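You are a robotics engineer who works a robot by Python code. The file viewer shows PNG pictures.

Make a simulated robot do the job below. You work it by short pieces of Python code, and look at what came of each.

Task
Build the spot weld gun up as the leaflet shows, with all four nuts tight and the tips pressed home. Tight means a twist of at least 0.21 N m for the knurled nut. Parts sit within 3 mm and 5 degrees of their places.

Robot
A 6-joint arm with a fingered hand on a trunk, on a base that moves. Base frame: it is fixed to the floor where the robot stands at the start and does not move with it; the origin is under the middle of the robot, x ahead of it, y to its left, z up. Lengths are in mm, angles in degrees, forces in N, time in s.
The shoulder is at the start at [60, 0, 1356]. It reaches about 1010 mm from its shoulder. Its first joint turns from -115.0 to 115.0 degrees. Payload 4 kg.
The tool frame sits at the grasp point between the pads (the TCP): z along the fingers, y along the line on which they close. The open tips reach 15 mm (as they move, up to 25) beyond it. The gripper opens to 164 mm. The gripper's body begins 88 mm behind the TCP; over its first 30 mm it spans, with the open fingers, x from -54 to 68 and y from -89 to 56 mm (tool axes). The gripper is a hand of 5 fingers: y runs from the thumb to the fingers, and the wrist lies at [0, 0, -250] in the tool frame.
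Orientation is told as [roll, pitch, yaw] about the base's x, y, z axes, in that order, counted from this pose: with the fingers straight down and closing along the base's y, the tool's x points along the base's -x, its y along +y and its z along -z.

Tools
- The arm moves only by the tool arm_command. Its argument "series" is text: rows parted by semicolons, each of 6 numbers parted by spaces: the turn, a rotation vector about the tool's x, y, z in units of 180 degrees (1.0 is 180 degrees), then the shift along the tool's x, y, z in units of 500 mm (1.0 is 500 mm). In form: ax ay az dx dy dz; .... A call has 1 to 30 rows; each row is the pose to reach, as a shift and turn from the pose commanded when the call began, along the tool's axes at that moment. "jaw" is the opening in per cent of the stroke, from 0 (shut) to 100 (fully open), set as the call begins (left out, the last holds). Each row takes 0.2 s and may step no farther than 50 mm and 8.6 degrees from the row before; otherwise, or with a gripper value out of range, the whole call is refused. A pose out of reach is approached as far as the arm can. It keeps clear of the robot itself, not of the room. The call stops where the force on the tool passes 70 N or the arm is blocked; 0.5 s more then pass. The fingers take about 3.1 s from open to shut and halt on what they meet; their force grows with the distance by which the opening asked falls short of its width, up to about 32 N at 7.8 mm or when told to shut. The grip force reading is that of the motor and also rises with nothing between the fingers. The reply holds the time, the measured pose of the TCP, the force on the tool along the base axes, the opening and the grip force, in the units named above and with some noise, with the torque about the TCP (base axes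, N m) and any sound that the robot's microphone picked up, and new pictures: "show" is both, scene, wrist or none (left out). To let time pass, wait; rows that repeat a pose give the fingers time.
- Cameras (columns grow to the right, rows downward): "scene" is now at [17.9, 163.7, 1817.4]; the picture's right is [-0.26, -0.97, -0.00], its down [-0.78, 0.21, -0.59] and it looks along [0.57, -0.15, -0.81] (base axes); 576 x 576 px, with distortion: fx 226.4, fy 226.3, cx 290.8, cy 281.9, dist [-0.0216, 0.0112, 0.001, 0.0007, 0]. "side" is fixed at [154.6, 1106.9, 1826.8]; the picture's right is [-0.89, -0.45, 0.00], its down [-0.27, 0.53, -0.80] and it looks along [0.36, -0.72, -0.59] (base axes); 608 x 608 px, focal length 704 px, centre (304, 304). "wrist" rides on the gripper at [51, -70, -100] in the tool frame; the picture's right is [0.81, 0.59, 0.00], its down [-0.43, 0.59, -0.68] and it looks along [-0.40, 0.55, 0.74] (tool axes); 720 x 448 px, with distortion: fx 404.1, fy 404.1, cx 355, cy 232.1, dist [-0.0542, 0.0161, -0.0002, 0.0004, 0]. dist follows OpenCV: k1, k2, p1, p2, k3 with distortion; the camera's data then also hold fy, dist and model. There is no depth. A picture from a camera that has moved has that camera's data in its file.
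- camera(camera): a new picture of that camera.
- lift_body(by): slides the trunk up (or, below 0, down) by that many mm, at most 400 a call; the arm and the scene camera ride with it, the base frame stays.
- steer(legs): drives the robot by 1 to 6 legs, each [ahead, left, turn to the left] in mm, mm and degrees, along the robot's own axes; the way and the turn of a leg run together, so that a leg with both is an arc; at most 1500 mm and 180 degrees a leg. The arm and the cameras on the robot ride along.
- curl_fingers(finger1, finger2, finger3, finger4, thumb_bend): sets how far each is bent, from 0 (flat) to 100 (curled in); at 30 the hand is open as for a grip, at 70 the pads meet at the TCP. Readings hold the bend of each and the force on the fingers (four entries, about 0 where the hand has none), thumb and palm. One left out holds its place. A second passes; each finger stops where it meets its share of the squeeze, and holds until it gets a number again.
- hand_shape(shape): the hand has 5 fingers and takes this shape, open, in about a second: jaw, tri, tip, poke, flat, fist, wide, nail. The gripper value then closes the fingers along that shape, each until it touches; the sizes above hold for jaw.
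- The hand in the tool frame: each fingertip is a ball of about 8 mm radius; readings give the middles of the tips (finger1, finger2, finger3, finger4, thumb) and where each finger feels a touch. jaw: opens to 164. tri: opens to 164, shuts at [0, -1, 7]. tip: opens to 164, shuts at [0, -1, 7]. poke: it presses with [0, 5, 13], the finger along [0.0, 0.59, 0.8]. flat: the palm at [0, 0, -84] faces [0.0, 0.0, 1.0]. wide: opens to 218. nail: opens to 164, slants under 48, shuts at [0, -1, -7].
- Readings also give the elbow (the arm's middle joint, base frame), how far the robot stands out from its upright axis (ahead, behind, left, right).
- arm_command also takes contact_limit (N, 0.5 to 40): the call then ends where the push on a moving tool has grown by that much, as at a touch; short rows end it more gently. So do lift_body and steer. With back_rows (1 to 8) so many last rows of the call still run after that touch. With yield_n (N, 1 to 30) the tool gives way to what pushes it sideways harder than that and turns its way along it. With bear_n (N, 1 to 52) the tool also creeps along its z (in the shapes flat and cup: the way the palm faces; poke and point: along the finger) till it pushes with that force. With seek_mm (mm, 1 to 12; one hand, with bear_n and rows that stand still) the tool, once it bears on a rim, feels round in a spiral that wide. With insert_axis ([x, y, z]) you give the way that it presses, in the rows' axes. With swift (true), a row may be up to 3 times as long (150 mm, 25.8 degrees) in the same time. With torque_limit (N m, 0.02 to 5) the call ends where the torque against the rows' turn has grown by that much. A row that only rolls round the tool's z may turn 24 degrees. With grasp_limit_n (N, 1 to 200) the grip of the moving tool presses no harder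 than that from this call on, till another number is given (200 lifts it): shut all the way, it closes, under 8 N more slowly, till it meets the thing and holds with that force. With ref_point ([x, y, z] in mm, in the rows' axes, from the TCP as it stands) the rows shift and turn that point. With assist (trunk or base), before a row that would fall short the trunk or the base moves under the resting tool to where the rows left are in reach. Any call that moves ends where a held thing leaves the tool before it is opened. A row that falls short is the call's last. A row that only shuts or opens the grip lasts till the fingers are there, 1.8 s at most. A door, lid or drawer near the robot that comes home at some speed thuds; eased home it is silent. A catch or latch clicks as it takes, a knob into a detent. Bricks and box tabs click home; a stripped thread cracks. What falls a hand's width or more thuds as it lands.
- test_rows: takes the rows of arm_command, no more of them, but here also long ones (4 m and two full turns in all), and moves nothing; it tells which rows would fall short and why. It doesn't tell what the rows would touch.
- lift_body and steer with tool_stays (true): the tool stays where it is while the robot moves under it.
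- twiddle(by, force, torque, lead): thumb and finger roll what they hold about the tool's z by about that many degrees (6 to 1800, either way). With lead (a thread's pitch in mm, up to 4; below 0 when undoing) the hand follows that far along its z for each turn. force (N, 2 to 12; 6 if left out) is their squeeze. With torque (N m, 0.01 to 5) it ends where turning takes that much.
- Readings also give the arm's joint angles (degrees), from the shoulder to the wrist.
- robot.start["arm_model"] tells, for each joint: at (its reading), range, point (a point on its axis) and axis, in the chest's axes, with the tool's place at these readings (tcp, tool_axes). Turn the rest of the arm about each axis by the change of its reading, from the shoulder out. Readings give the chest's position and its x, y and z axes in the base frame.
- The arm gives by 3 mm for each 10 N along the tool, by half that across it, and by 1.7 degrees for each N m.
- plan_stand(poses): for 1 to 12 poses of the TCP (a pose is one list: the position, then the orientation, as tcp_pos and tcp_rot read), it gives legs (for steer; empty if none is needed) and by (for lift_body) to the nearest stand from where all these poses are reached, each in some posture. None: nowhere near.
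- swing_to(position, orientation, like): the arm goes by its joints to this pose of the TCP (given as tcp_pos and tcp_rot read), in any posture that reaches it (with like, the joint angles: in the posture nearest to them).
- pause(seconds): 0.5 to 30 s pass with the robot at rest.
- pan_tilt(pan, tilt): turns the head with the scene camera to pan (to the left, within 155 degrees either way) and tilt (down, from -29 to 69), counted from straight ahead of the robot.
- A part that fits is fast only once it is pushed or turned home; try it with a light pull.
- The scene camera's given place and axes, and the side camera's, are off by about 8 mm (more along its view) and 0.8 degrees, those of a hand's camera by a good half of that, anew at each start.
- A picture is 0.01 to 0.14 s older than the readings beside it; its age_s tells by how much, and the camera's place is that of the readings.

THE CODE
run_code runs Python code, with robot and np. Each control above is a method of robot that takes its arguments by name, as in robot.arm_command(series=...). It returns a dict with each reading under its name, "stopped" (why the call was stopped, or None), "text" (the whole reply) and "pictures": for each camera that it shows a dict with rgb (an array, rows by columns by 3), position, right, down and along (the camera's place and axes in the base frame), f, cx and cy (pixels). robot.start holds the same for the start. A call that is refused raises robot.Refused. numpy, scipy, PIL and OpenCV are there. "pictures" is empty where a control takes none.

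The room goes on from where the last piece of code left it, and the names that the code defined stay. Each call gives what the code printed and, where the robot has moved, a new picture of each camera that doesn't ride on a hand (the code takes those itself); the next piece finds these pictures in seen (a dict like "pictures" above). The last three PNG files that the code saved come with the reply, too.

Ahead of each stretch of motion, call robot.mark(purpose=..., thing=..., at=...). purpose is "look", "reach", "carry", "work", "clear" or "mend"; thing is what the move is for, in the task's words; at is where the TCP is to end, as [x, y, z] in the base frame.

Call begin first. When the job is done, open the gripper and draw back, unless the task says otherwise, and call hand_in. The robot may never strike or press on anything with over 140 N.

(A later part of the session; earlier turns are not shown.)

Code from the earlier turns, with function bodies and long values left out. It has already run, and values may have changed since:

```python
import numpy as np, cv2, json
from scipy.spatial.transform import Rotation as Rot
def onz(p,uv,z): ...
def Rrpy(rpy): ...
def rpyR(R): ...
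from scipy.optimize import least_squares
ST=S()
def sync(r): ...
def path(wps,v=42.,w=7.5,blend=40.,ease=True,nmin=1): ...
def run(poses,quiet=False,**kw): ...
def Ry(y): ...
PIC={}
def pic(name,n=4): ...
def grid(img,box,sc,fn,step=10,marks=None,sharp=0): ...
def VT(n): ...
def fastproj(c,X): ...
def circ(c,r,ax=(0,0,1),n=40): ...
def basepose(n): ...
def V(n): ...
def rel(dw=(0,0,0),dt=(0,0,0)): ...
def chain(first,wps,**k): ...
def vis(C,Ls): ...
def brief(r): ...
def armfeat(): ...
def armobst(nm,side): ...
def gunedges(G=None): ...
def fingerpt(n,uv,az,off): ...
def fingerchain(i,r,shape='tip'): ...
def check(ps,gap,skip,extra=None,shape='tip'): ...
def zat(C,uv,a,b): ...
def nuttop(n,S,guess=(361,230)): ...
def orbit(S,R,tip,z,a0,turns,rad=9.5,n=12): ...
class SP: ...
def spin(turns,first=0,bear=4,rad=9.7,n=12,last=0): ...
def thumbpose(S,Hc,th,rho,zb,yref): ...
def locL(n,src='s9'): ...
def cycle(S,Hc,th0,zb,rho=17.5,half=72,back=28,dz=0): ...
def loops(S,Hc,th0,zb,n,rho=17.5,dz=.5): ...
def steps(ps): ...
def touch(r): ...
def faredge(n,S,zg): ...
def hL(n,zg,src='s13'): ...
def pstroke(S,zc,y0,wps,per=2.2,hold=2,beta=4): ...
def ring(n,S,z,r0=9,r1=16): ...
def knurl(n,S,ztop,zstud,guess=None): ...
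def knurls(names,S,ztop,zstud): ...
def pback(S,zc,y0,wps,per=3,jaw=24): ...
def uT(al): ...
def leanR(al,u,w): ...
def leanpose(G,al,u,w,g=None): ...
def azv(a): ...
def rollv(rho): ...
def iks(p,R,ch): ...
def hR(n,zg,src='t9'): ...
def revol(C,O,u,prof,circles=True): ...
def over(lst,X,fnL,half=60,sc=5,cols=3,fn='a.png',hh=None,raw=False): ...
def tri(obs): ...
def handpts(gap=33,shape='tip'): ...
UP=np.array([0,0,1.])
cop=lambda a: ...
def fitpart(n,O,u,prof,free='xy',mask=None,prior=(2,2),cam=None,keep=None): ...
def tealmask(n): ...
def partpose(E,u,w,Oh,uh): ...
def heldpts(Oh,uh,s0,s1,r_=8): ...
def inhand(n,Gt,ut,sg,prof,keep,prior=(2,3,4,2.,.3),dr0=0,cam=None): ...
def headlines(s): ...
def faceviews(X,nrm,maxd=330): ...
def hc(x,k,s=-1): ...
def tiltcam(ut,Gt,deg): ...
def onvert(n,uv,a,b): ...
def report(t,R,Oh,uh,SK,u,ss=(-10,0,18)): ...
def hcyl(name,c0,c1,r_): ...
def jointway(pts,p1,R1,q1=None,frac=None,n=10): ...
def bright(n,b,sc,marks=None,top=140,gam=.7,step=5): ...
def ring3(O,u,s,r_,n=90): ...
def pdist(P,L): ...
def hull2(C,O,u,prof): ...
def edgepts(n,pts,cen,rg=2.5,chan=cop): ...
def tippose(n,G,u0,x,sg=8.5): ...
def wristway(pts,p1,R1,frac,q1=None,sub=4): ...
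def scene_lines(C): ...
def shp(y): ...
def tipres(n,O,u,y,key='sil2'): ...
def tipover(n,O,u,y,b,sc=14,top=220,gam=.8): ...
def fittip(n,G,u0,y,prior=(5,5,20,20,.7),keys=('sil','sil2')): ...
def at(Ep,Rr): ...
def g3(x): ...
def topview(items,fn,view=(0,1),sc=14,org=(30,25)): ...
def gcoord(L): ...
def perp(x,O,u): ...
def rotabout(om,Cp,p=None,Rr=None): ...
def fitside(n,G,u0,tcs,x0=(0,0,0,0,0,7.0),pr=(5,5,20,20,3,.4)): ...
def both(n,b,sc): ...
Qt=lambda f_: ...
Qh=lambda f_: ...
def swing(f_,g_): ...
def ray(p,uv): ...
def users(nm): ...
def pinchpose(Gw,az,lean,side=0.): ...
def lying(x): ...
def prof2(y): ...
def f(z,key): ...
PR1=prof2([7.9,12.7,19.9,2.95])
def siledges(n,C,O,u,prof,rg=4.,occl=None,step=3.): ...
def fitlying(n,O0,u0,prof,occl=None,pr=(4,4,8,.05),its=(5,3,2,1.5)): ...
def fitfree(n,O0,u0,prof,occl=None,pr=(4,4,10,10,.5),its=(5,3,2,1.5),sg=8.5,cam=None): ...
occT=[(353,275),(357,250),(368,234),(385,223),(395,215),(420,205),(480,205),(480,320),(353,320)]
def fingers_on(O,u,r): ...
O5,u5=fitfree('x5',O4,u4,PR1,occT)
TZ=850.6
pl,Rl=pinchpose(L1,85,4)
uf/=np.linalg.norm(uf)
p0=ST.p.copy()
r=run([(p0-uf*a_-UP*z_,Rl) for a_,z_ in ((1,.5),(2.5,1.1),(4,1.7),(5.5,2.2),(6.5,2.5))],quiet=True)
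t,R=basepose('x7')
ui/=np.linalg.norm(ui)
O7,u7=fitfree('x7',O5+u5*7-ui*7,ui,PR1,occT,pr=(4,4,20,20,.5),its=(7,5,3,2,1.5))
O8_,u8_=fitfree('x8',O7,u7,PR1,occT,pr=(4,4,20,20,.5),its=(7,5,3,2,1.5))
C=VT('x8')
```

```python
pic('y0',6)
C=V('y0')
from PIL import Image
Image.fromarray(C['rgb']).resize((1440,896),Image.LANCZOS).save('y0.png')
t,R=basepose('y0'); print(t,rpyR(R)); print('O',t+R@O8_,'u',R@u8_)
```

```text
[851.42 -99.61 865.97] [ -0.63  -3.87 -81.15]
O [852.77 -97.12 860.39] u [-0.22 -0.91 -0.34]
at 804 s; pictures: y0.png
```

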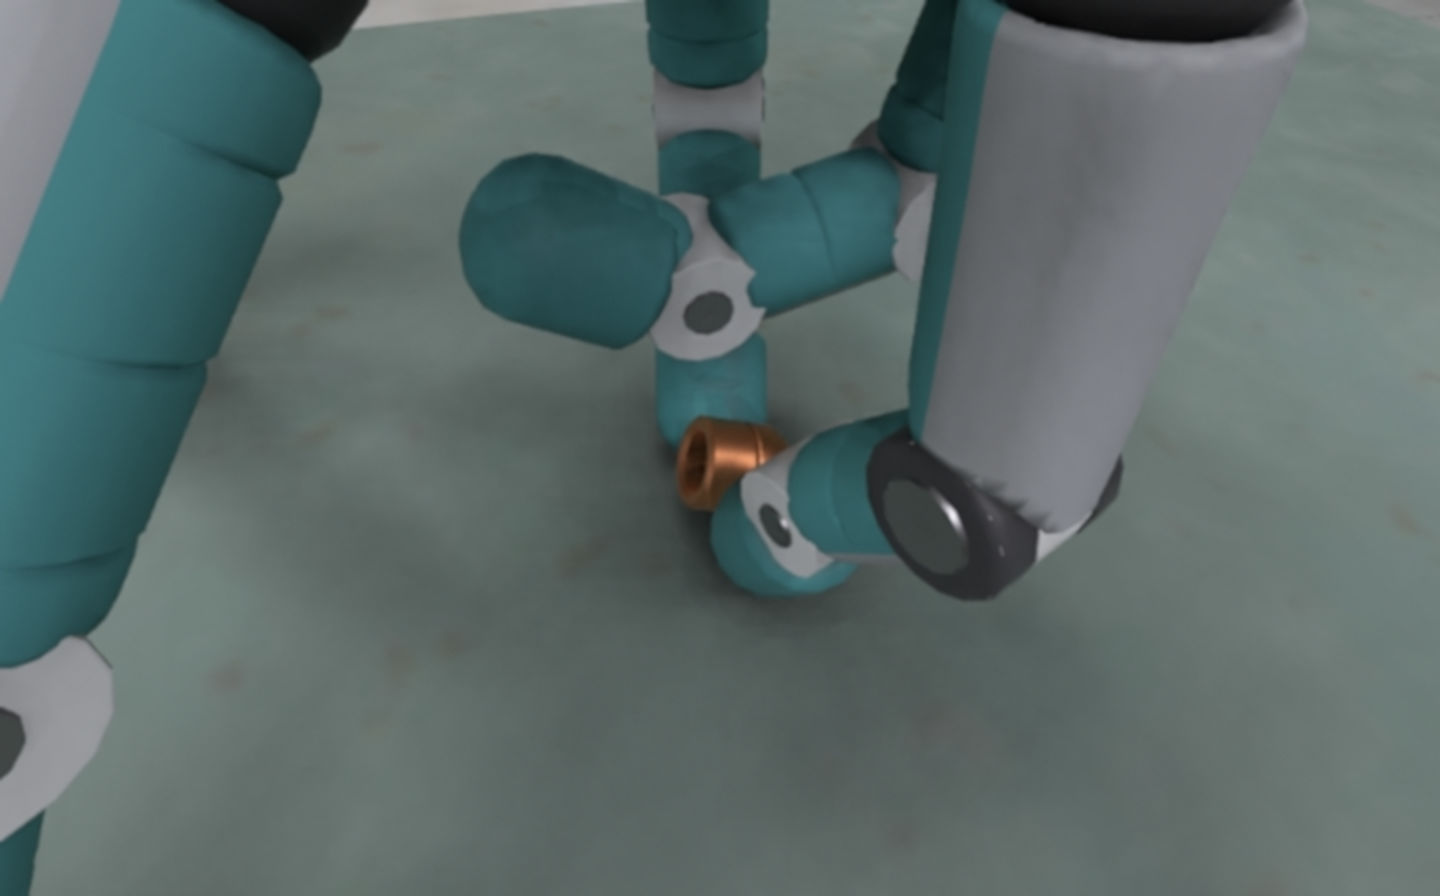

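```python
ft=np.array(ST.r['fingertips']); t,R=basepose('y0')
f3w=R@ft[2]; thw=R@ft[4]; ax=(f3w-thw); ax/=np.linalg.norm(ax); Cp=ST.p+(f3w+thw)/2
u=R@u8_
for sg in (1,-1):
    Q=Rot.from_rotvec(ax*np.radians(12*sg)).as_matrix(); print(sg,Q@u)
sg=1 if (Rot.from_rotvec(ax*np.radians(12)).as_matrix()@u)[2]>u[2] else -1
Q=Rot.from_rotvec(ax*np.radians(13*sg)).as_matrix()
p1=Cp+Q@(ST.p-Cp)+UP*3.0; R1=Q@ST.R
print(p1,rpyR(R1))
robot.mark(purpose='mend',thing='pointed tip',at=[float(x) for x in p1])
r=run(path([(p1,R1)],w=4),quiet=True); brief(r); print(touch(r))
pic('y1',4)
O,u_=fitfree('y1',O8_,u8_,PR1,occT)
t,R=basepose('y1'); print('O',t+R@O,'u',R@u_)
bright('y1',(300,180,440,300),7,marks=[hull2(VT('y1'),O,u_,PR1)],top=200,step=10).save('y1.png')
```

```text
1 [-0.2  -0.83 -0.52]
-1 [-0.24 -0.96 -0.13]
[851.8  -98.99 863.21] [ -5.21 -16.19 -80.56]
t 805.4 | stop None | pos [853.6, -94.9, 869.7] rot [-4.4, -13.9, -80.6] j6 9.8 | F [-2.1, 1.5, 13.8] T [1.35, 0.0, 0.07] | gap 99.7 bend [8.0, 8.0, 63.0, 100.0, 67.0] ff [8.4, 5.5, 5.5, 0.1, 5.7, 0.0] | 
[[112.4, -37.2, -4.9], [69.3, 95.4, -4.2], [-8.4, 10.8, 7.6], -, [-2.7, -3.7, 5.4]]
y1 12 x [ -1.21  -1.14 -12.11 -24.04   0.  ] sd [0.13 0.23 2.04 2.45 0.5 ] med 0.19 O [2.53 4.91 7.49] u [-0.66 -0.72  0.24]
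O [856.91 -92.78 861.22] u [-0.61 -0.79 -0.02]
at 805 s; pictures: scene, side, y1.png
```

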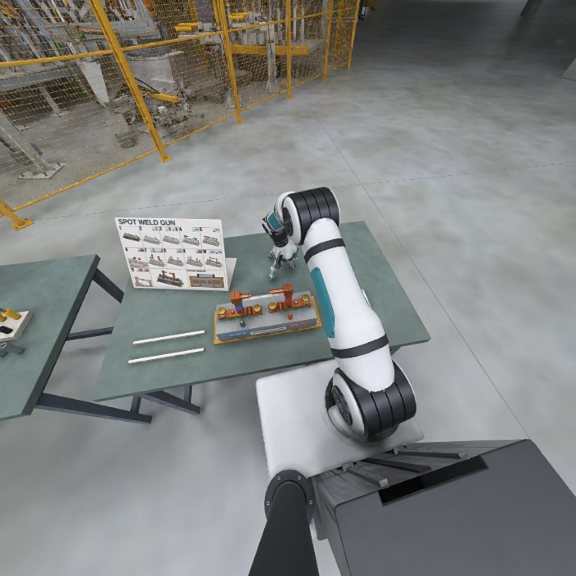

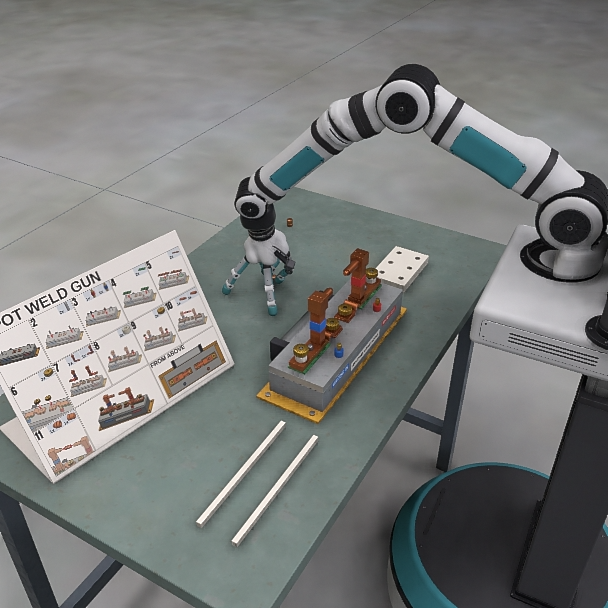

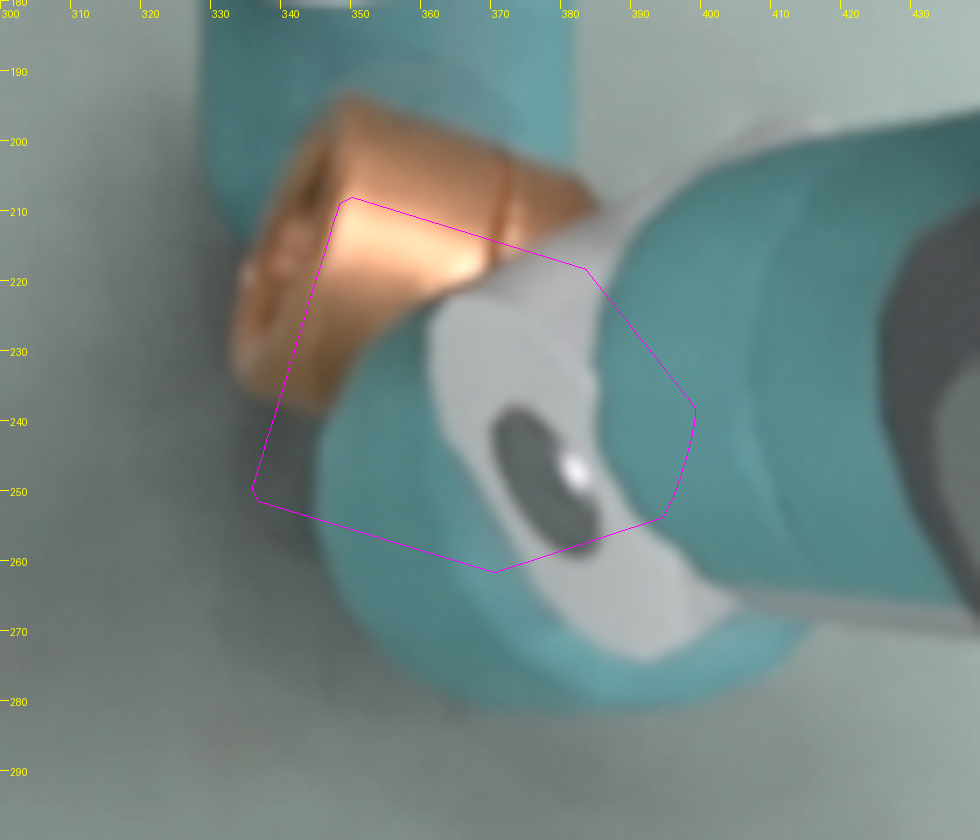

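```python
print(ST.r['fingertips'])
t,R=basepose('y1')
best=[]
for dy,dz in ((3,3),(0,5),(5,0),(3,6)):
    O0=np.array([2.5,4.9+dy,7.5+dz-3]); 
    try:
        O,u_=fitfree('y1',O0,np.array([-.66,-.66,.3])/np.linalg.norm([-.66,-.66,.3]),PR1,occT,its=(8,5,3,2,1.5)); print('   base',t+R@O,R@u_); best.append((O,u_))
    except Exception as e: print(e)
bright('y1',(300,170,440,290),7,marks=[hull2(VT('y1'),O,u_,PR1) for O,u_ in best],top=200,step=10).save('y1.png')
```

```text
[[110.1, -37.3, -9.7], [67.9, 94.5, -9.8], [-9.7, 15.8, 11.2], [19.5, 5.3, -46.7], [-0.4, -7.7, 2.5]]
y1 17 x [-0.93 -0.79  2.97 -6.23  0.  ] sd [0.11 0.25 1.97 1.89 0.5 ] med 0.2 O [3.62 8.47 8.86] u [-0.67 -0.71  0.19]
   base [860.19 -91.56 859.36] [-0.61 -0.8   0.03]
y1 12 x [ 1.41 -0.6  -0.34 -4.67  0.  ] sd [0.16 0.41 2.4  7.19 0.5 ] med 0.19 O [1.67 6.36 9.02] u [-0.64 -0.72  0.25]
   base [858.41 -93.78 859.83] [-0.62 -0.78 -0.03]
y1 35 x [ 0.93  2.23 -1.65  8.84  0.37] sd [0.06 0.09 0.59 1.34 0.66] med 0.12 O [0.47 8.03 3.64] u [-0.69 -0.58  0.43]
   base [860.46 -93.35 865.2 ] [-0.48 -0.85 -0.21]
y1 16 x [ 0.95 -1.94  1.19 -3.34 -0.  ] sd [0.1  0.22 1.32 1.86 0.5 ] med 0.16 O [ 3.05  9.96 10.  ] u [-0.67 -0.7   0.25]
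   base [861.71 -92.18 858.29] [-0.59 -0.81 -0.03]
at 805 s; pictures: y1.png
```

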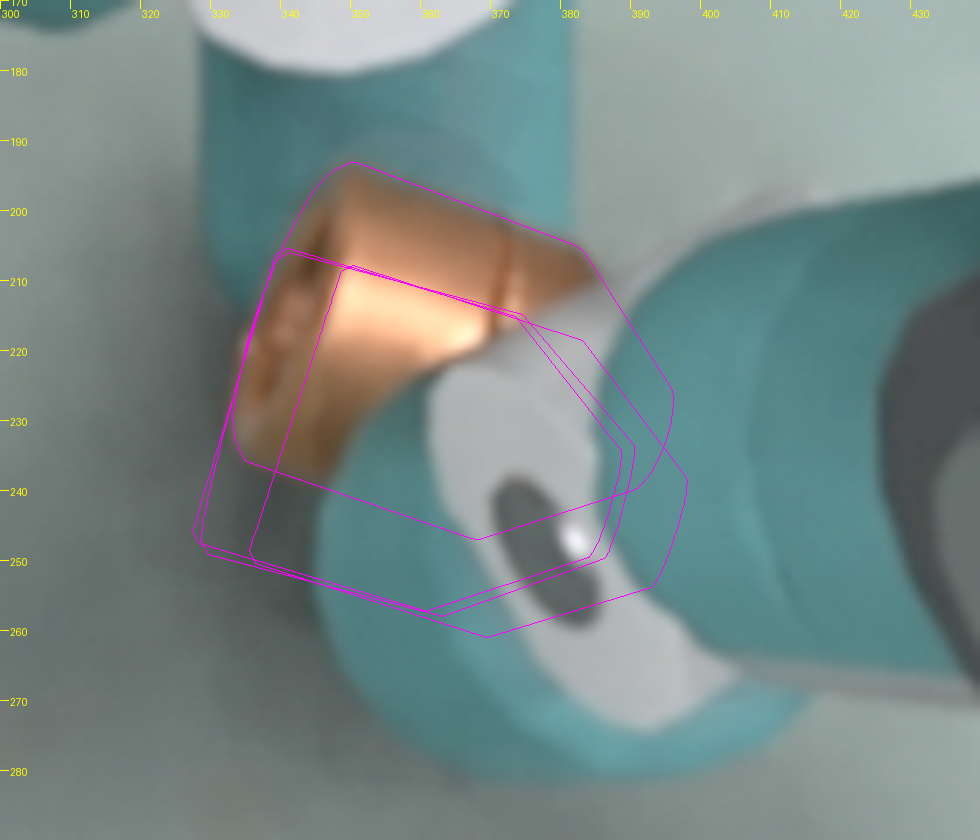

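```python
robot.mark(purpose='mend',thing='pointed tip',at=[float(x) for x in ST.r['tcp_pos']])
r=robot.curl_fingers(finger1=0,finger2=0,finger3=61,thumb_bend=63); ST.r=r; brief(r); print(touch(r)); print(r['fingertips'])
pic('y2',4)
bright('y2',(280,150,460,300),6,top=200,step=10).save('y2.png')
```

```text
t 806.4 | stop None | pos [853.0, -96.2, 868.7] rot [-4.1, -14.0, -80.4] j6 9.8 | F [-1.75, 0.13, 13.35] T [1.26, -0.23, 0.37] | gap 99.4 bend [0.0, 8.0, 61.0, 100.0, 63.0] ff [6.3, 7.0, 0.0, 0.0, 0.0, 0.0] | 
[[112.3, -38.0, -5.3], [69.7, 94.8, -5.4], -, -, -]
[[111.3, -38.4, -10.8], [66.4, 94.8, -9.7], [-12.8, 19.5, 11.4], [19.5, 5.3, -46.7], [0.5, -18.2, 3.8]]
at 808 s; pictures: scene, side, y2.png
```

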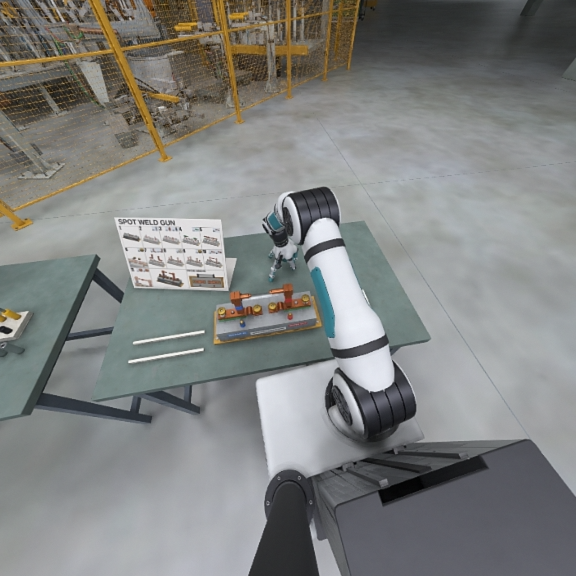

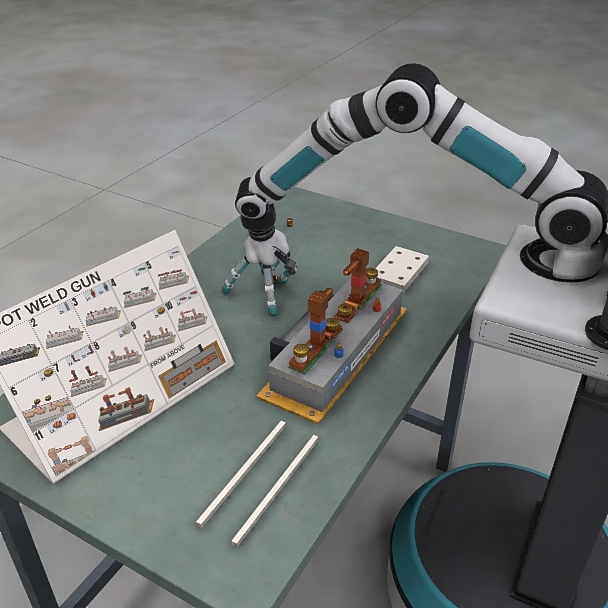

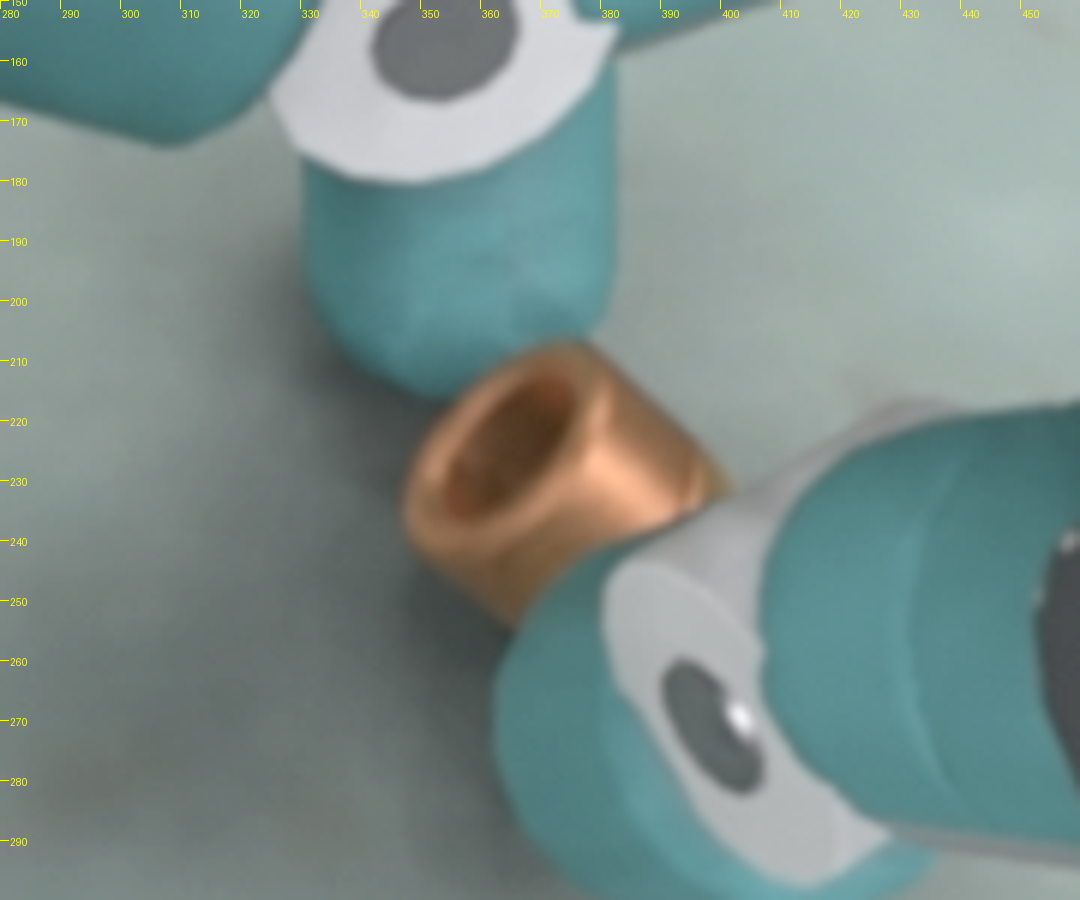

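```python
t,R=basepose('y2'); C=V('y2')
occ2=[(366,256),(368,250),(376,242),(388,237),(402,232),(425,216),(470,216),(470,320),(360,320)]
def conepose(P,az,inc=34.5):
    "tip lying on its cone: P is where the shoulder touches the table"
    h=azv(az); u=h*np.cos(np.radians(inc))-UP*np.sin(np.radians(inc)); n=h*np.sin(np.radians(inc))+UP*np.cos(np.radians(inc))
    return np.array(P)+n*7.9-u*12.7,u
mouth=onz(C,(364,224),TZ+13.7); print(mouth)
res=[]
for inc in (34.5,0):
  for az0 in (-120,-140,-160):
    O,u=conepose([0,0,TZ],az0,inc); mouth=onz(C,(364,224),O[2]); x=np.array([mouth[0]-O[0],mouth[1]-O[1],az0,0.])
    ps=lambda x:conepose([x[0],x[1],TZ+x[3]],x[2],inc)
    try:
        for rg in (6,4,3,2,1.5):
            Q=siledges('y2',C,*ps(x),PR1,rg,occ2); s_=least_squares(lambda x:np.r_[pdist(Q,hull2(C,*ps(x),PR1))/.4,x[3]/.3],x,loss='cauchy'); x=s_.x
        print(inc,az0,len(Q),x,np.median(np.abs(s_.fun[:-1])*.4).round(2)); res.append((len(Q),ps(x)))
    except Exception as e: print(inc,az0,e)
O,u=max(res,key=lambda a:a[0])[1]; print(O,u)
bright('y2',(320,180,440,290),8,marks=[hull2(C,O,u,PR1),fastproj(C,ring3(O,u,0,6))],top=200,step=10).save('y2.png')
```

```text
[ 854.92 -100.65  864.3 ]
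34.5 -120 35 [ 853.64 -106.71 -123.76   -1.8 ] 0.1
34.5 -140 35 [ 853.67 -106.75 -123.68   -1.84] 0.1
34.5 -160 34 [ 853.71 -106.76 -123.99   -1.88] 0.15
0 -120 8 [ 851.19 -113.06 -127.45   -0.01] 0.58
0 -140 34 [ 848.02 -107.9  -164.59    0.17] 0.13
0 -160 34 [ 848.01 -107.9  -164.71    0.16] 0.15
[ 856.97 -101.73  862.5 ] [-0.46 -0.69 -0.57]
at 808 s; pictures: y2.png
```

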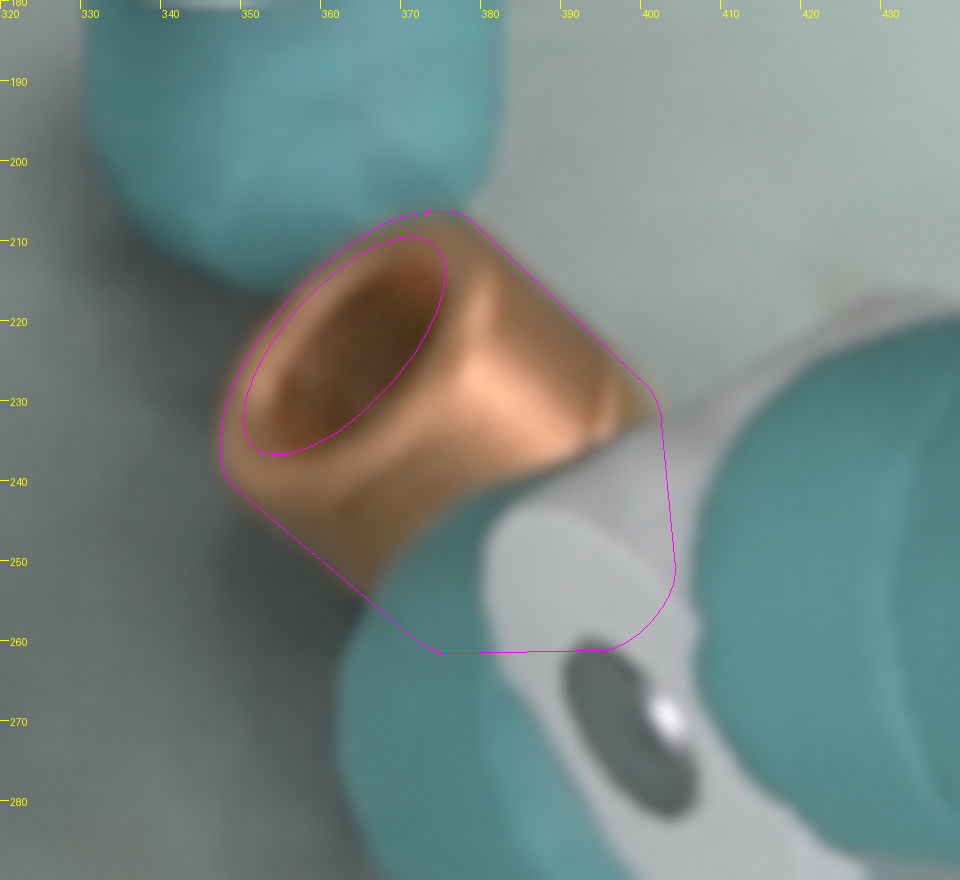

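```python
r=ST.r; R=Rrpy(r['tcp_rot']); t=np.array(r['tcp_pos'])
for q in ([112.3,-38,-5.3],[69.7,94.8,-5.4]): print('touch z',(t+R@np.array(q))[2])
Pc=np.array([853.65,-106.7,TZ]); azc=-123.7
sync(r)
Rg=Rrpy([0,0,azc]); print('tool x',Rg[:,0])
p_up=ST.p+np.array([0,0,33.]); 
robot.mark(purpose='mend',thing='pointed tip',at=[float(x) for x in p_up])
r=run(path([(ST.p+np.array([-.5,1.5,14]),ST.R),(p_up,Rrpy([-1,-4,-88]))],v=20,blend=10),quiet=True); brief(r)
p2=Pc+Rg@np.array([-22,-10,0])+UP*46
robot.mark(purpose='mend',thing='pointed tip',at=[float(x) for x in p2])
r=run(path([(p2,Rg)],nmin=9),quiet=True,jaw=17); brief(r); print(r['fingertips'])
pic('y3',4); Image.fromarray(V('y3')['rgb']).resize((1440,896),Image.LANCZOS).save('y3.png')
```

```text
touch z 849.2977767849562
touch z 850.4876081214634
tool x [0.55 0.83 0.  ]
t 808.9 | stop stopped in row 4: the held thing left the tool; the commanded pose is now the measured one | pos [851.7, -96.3, 882.0] rot [-3.7, -12.4, -83.2] j6 10.1 | F [0.3, -0.7, -0.4] T [-0.01, 0.0, 0.01] | gap 95.6 bend [10.0, 0.0, 60.0, 100.0, 63.0] ff [0.0, 0.0, 0.0, 0.0, 0.0, 0.1] | 
t 811.2 | stop None | pos [832.4, -119.1, 897.7] rot [0.1, -0.3, -123.8] j6 32.4 | F [0.0, 0.1, 0.1] T [-0.01, 0.01, 0.04] | gap 29.5 bend [0.0, 62.0, 64.0, 0.0, 63.0] ff [0.1, 0.1, 0.1, 0.0, 0.0, 0.0] | 
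[[111.9, -36.8, -10.6], [15.2, 19.4, 5.8], [-12.1, 15.8, 6.3], [-111.2, -36.9, -10.3], [-0.8, -19.6, 5.9]]
at 811 s; pictures: scene, side, y3.png
```

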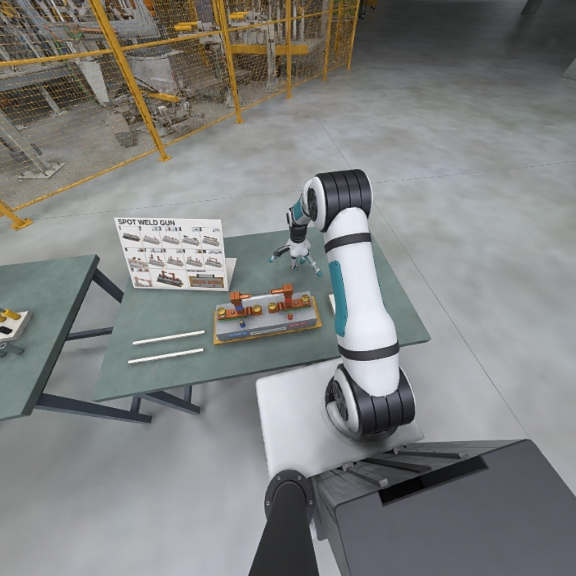

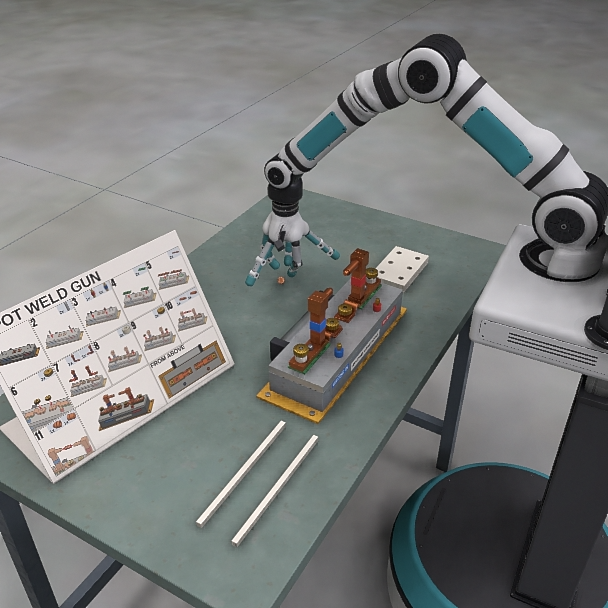

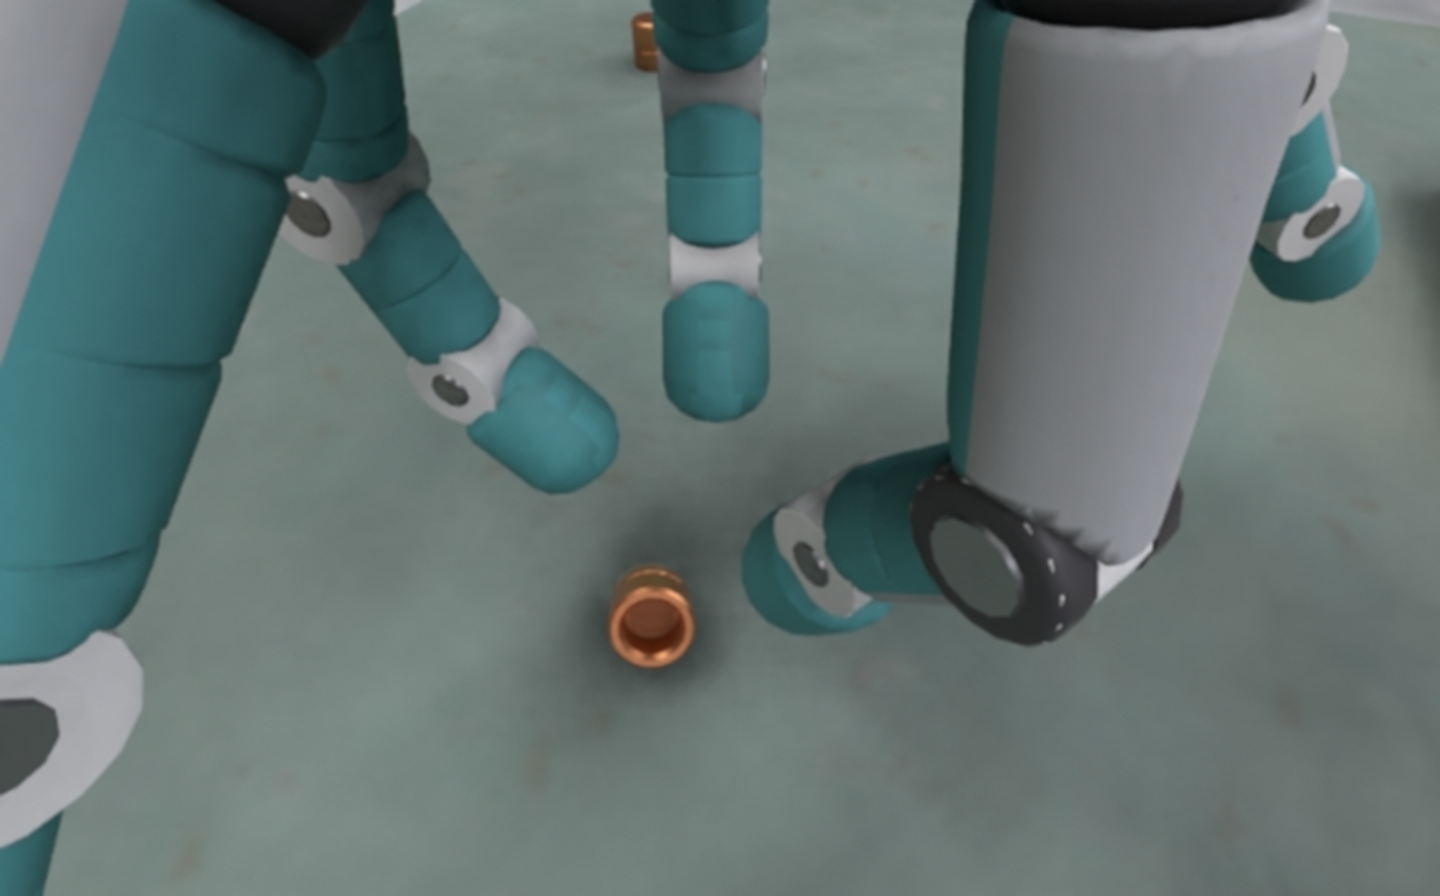

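```python
pic('y4',6); C=V('y4')
print(np.abs(PIC['y4']['rgb'].astype(float)-PIC['y3']['rgb']).max())
res=[]
for az0 in (-30,-50,-70,-90):
    O,u=conepose([0,0,TZ],az0); mouth=onz(C,(326,312),O[2]); x=np.array([mouth[0]-O[0],mouth[1]-O[1],az0,0.])
    ps=lambda x:conepose([x[0],x[1],TZ+x[3]],x[2])
    for rg in (6,4,3,2,1.5):
        Q=siledges('y4',C,*ps(x),PR1,rg,None); s_=least_squares(lambda x:np.r_[pdist(Q,hull2(C,*ps(x),PR1))/.4,x[3]/.3],x,loss='cauchy'); x=s_.x
    print(az0,len(Q),x,np.median(np.abs(s_.fun[:-1])*.4).round(2)); res.append((len(Q),ps(x),x))
_,(O,u),xc=max(res,key=lambda a:a[0]); print(O,u)
a=bright('y4',(290,270,365,345),12,marks=[hull2(C,O,u,PR1),fastproj(C,ring3(O,u,0,6))],top=220,step=10)
b=bright('y4',(290,270,365,345),12,top=220,step=10)
im=Image.new('RGB',(1800,900)); im.paste(a,(0,0)); im.paste(b,(900,0)); im.save('y4.png')
```

```text
8.0
-30 47 [ 841.28 -107.15  -62.09   -4.79] 0.24
-50 47 [ 841.27 -107.14  -62.1    -4.77] 0.24
-70 47 [ 841.28 -107.17  -62.06   -4.81] 0.25
-90 47 [ 841.29 -107.15  -62.07   -4.8 ] 0.24
[ 838.47 -101.86  859.51] [ 0.39 -0.73 -0.57]
at 811 s; pictures: y4.png
```

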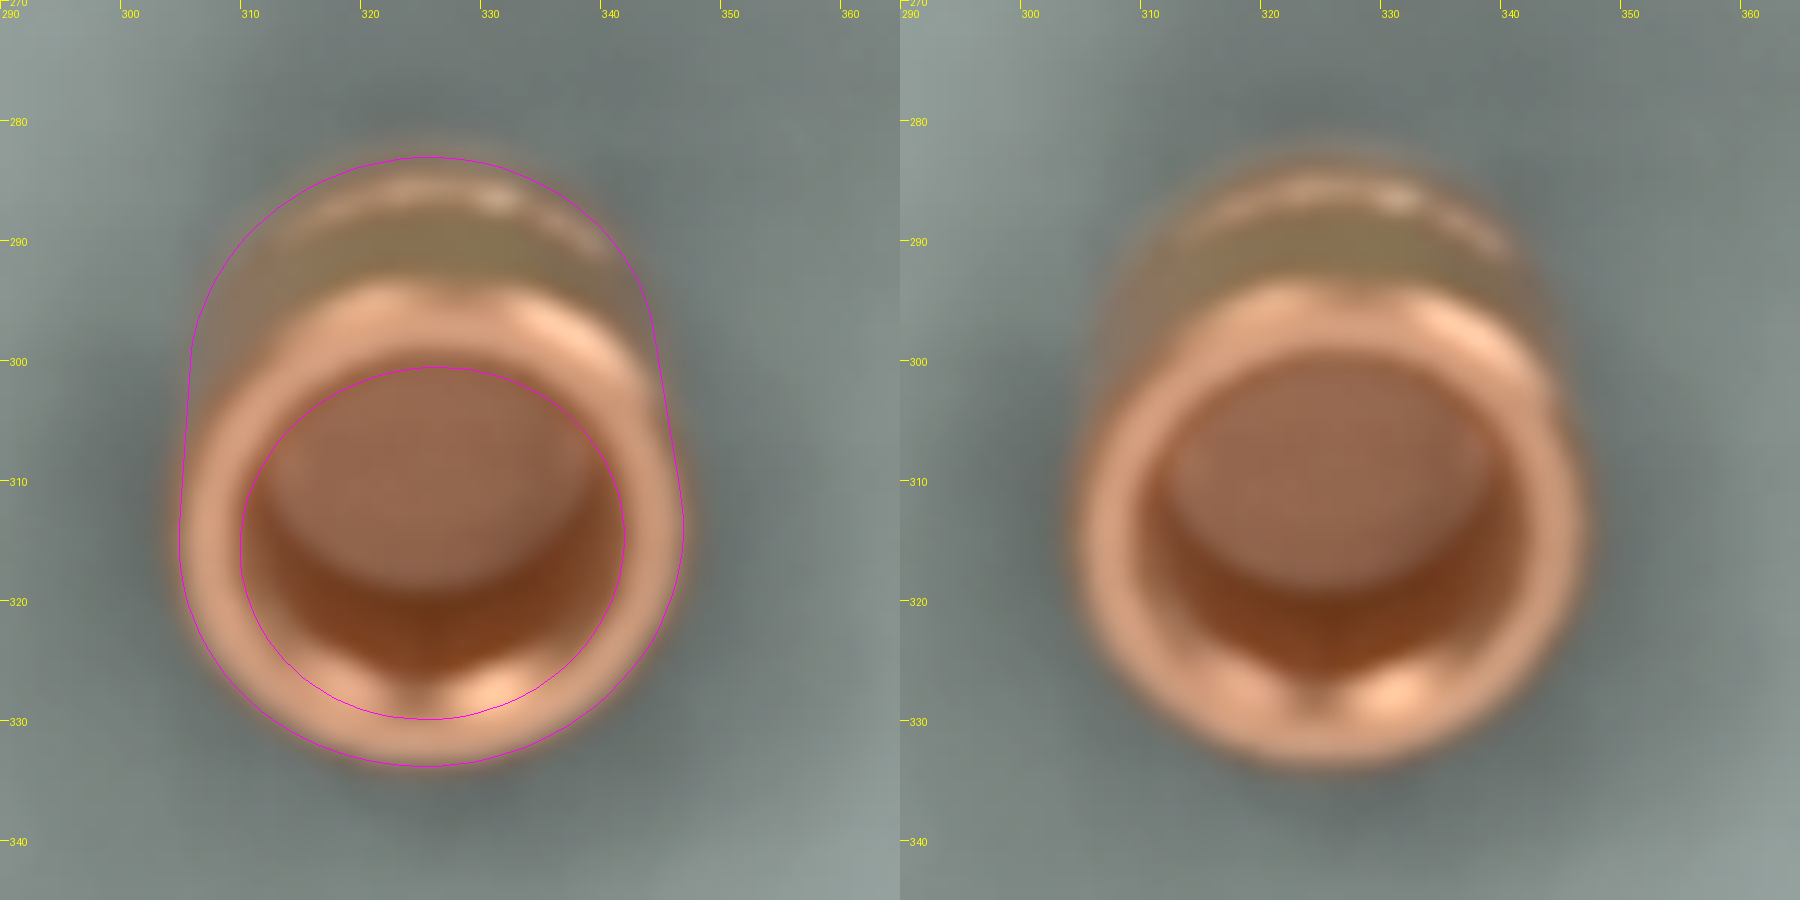

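```python
x=np.array([839.5,-104.5,-62.,0,34.5])
def ps(x):
    O,u=conepose([x[0],x[1],TZ-.5],x[2],x[4]); return O,u,[(s,r_+x[3]) for s,r_ in PR1]
for rg in (4,3,2,1.5):
    Q=siledges('y4',C,*ps(x),rg,None); s_=least_squares(lambda x:np.r_[pdist(Q,hull2(C,*ps(x)))/.4,(x[4]-34.5)/3],x,loss='cauchy'); x=s_.x
print(x,np.median(np.abs(s_.fun[:-1])*.4).round(2))
Pc=np.array([x[0],x[1],TZ-.5]); azc=x[2]; Rg=Rrpy([0,0,azc]); F2=np.array([15.2,19.4,5.8])
def f2at(xr,h): return Pc+Rg[:,0]*xr+UP*(h+8.3)-Rg@F2
p3=f2at(-15,21.)
ps_=path([((ST.p+p3)/2+UP*6,Rrpy([0,0,(azc-123.7)/2])),(p3+UP*5,Rrpy([0,0,azc-4])),(p3,Rg)],blend=16)
check(ps_,29,('table',),shape='tip')
robot.mark(purpose='mend',thing='pointed tip',at=[float(v) for v in p3])
r=run(ps_,quiet=True); brief(r); print(r['fingertips'], p3)
pic('y5',6); Image.fromarray(V('y5')['rgb']).resize((1440,896),Image.LANCZOS).save('y5.png')
```

```text
[ 839.57 -104.26  -62.19   -0.12   39.44] 0.17
10 rows [(33.6, 'aircyl', 'f1', 9), (73.9, 'gunplate', 'f1', 9), (78.6, 'gun', 'f1', 9), (83.3, 'holder', 'f4', 0), (109.5, 'nutoR', 'cam', 9)] | ik True min [  2.  48.   0.  87.   0.  43. -31.] max [ 4. 50.  0. 88.  0. 44. 28.]
t 813.7 | stop None | pos [837.4, -139.7, 885.5] rot [-0.1, -0.3, -62.2] j6 -31.0 | F [-0.1, -0.2, 0.0] T [0.02, -0.01, -0.01] | gap 28.8 bend [0.0, 63.0, 63.0, 0.0, 63.0] ff [0.1, 0.0, 0.1, 0.2, 0.0, 0.1] | 
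[[112.4, -36.6, -10.5], [12.6, 18.9, 6.5], [-12.8, 17.5, 6.7], [-111.3, -36.2, -8.9], [0.4, -21.4, 6.6]] [ 836.5  -140.02  885.2 ]
at 814 s; pictures: scene, side, y5.png
```

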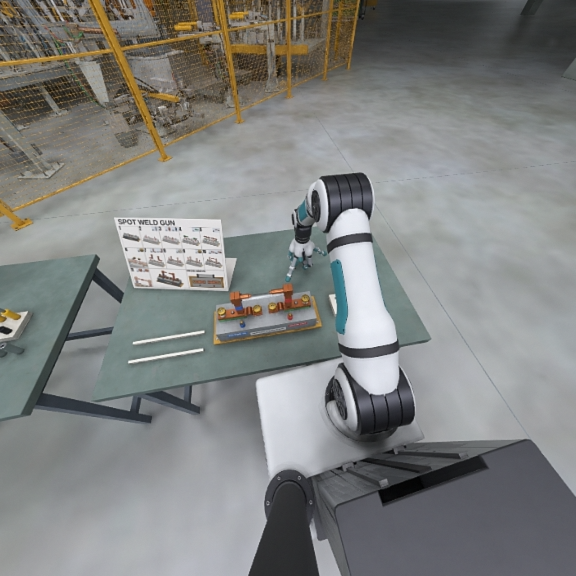

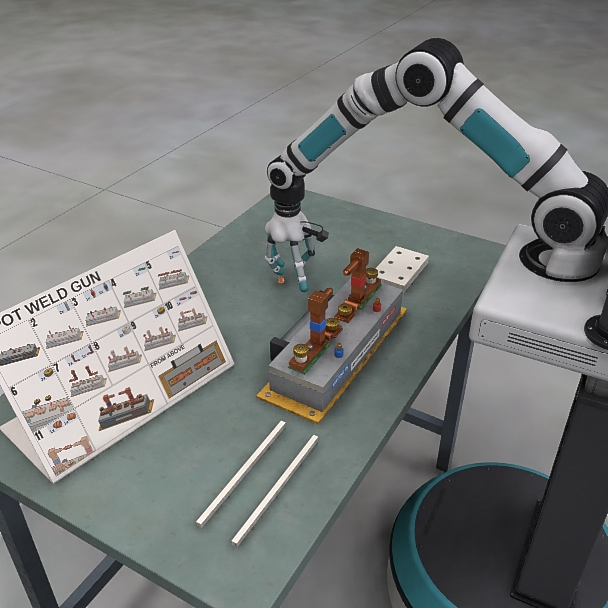

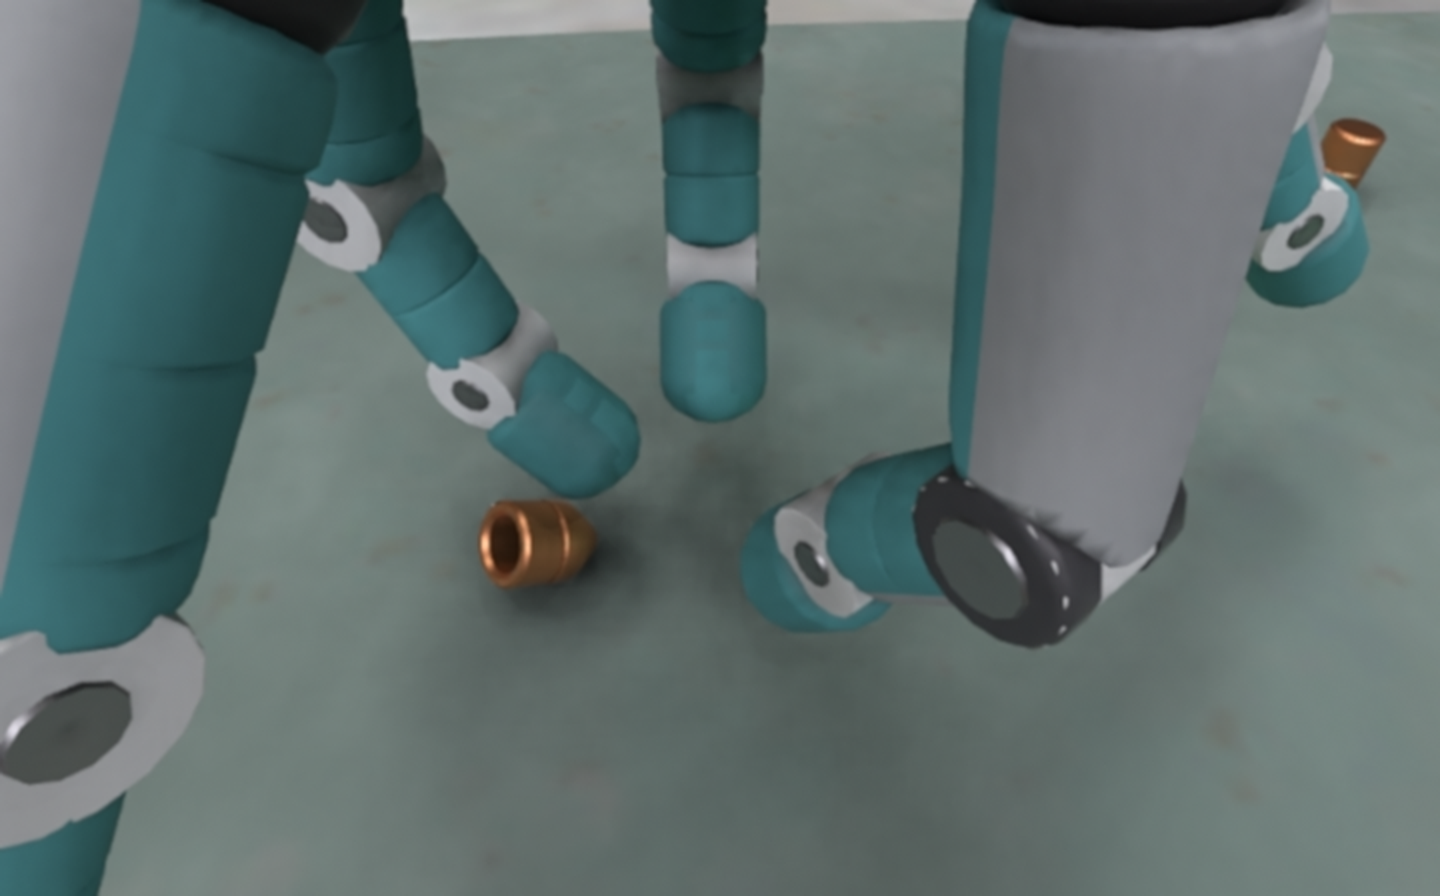

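```python
C5=V('y5'); C4=V('y4')
x=np.r_[x[:5],0,0,0]
def ps(x,dv=0):
    O,u=conepose([x[0]+dv*x[6],x[1]+dv*x[7],TZ-.5+x[5]],x[2],x[4]); return O,u,[(s,r_+x[3]) for s,r_ in PR1]
for rg in (6,4,3,2,1.5):
    Q4=siledges('y4',C4,*ps(x),rg,None); Q5=siledges('y5',C5,*ps(x,1),rg,None)
    s_=least_squares(lambda x:np.r_[pdist(Q4,hull2(C4,*ps(x)))/.4,pdist(Q5,hull2(C5,*ps(x,1)))/.4,(x[4]-34.5)/3,x[5]/1.,x[6:]/.7],x,loss='soft_l1'); x=s_.x
print(x,len(Q4),len(Q5),np.median(np.abs(s_.fun[:-4])*.4).round(2))
t,R=basepose('y5'); O,u,_=ps(x,1); P5=np.array([x[0]+x[6],x[1]+x[7],TZ-.5+x[5]]); print('P tool',(P5-t)@R,'rim top tool',(O+7.9*np.cross(np.cross(u,UP),u)/np.linalg.norm(np.cross(u,UP))-t)@R,'u tool',u@R)
F2=np.array(ST.r['fingertips'][1]); 
bright('y5',(220,180,340,310),7,marks=[hull2(C5,*ps(x,1)),fastproj(C5,ring3(O,u,0,6)),fastproj(C5,circ(t+R@F2,8,(t+R@F2-C5['position'])/np.linalg.norm(t+R@F2-C5['position'])))],top=220,step=10).save('y5.png')
```

```text
[ 839.75 -104.51  -61.3    -0.14   36.98    0.27   -0.23   -0.96] 49 55 0.25
P tool [28.87 17.85 34.97] rim top tool [29.42 17.82 14.71] u tool [-0.8   0.01  0.61]
at 814 s; pictures: y5.png
```

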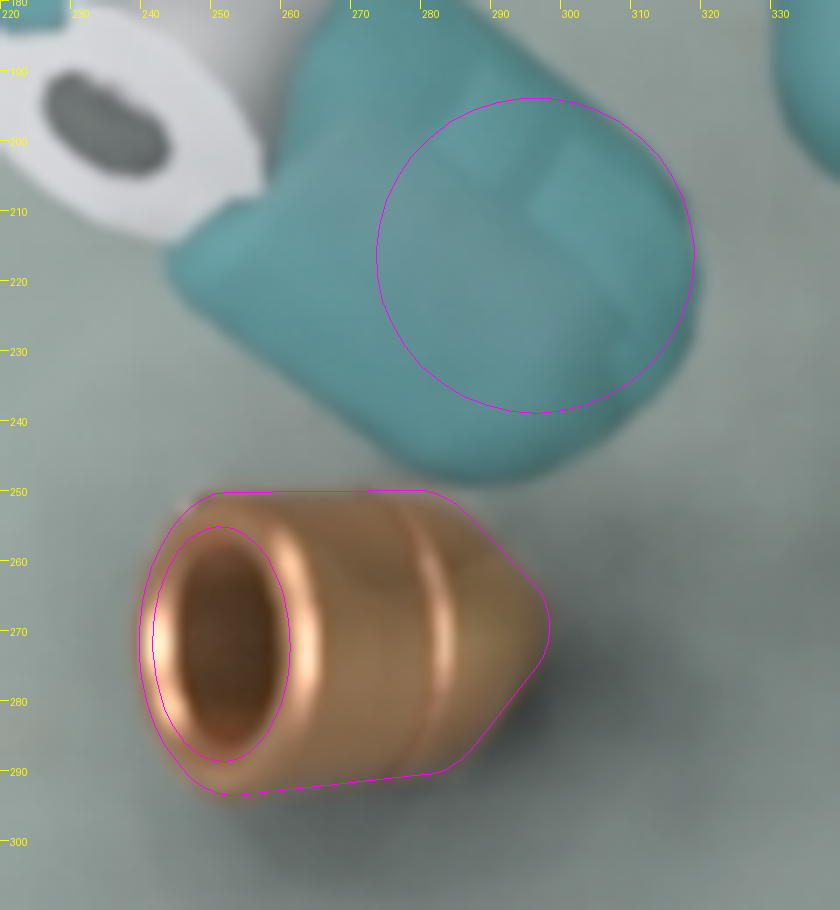

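```python
pa=rel(dt=(5,-1.7,2.7)); pb=rel(dt=(24,-1.7,2.7))
robot.mark(purpose='mend',thing='pointed tip',at=[float(v) for v in pb])
ps_=chain(path([(pa,ST.R)],v=3.2,ease=False),[(pb,ST.R)],v=2.6,ease=False)
r=run(ps_,quiet=True); brief(r); print(touch(r))
pic('y6',6); Image.fromarray(V('y6')['rgb']).resize((1440,896),Image.LANCZOS).save('y6.png')
```

```text
t 816.0 | stop None | pos [822.1, -118.7, 882.9] rot [0.0, -0.4, -62.4] j6 -28.8 | F [0.6, -0.2, -0.7] T [-0.02, 0.02, -0.01] | gap 28.8 bend [0.0, 63.0, 63.0, 0.0, 63.0] ff [0.1, 0.1, 0.0, 0.0, 0.0, 0.1] |
at 816 s; pictures: scene, side, y6.png
```

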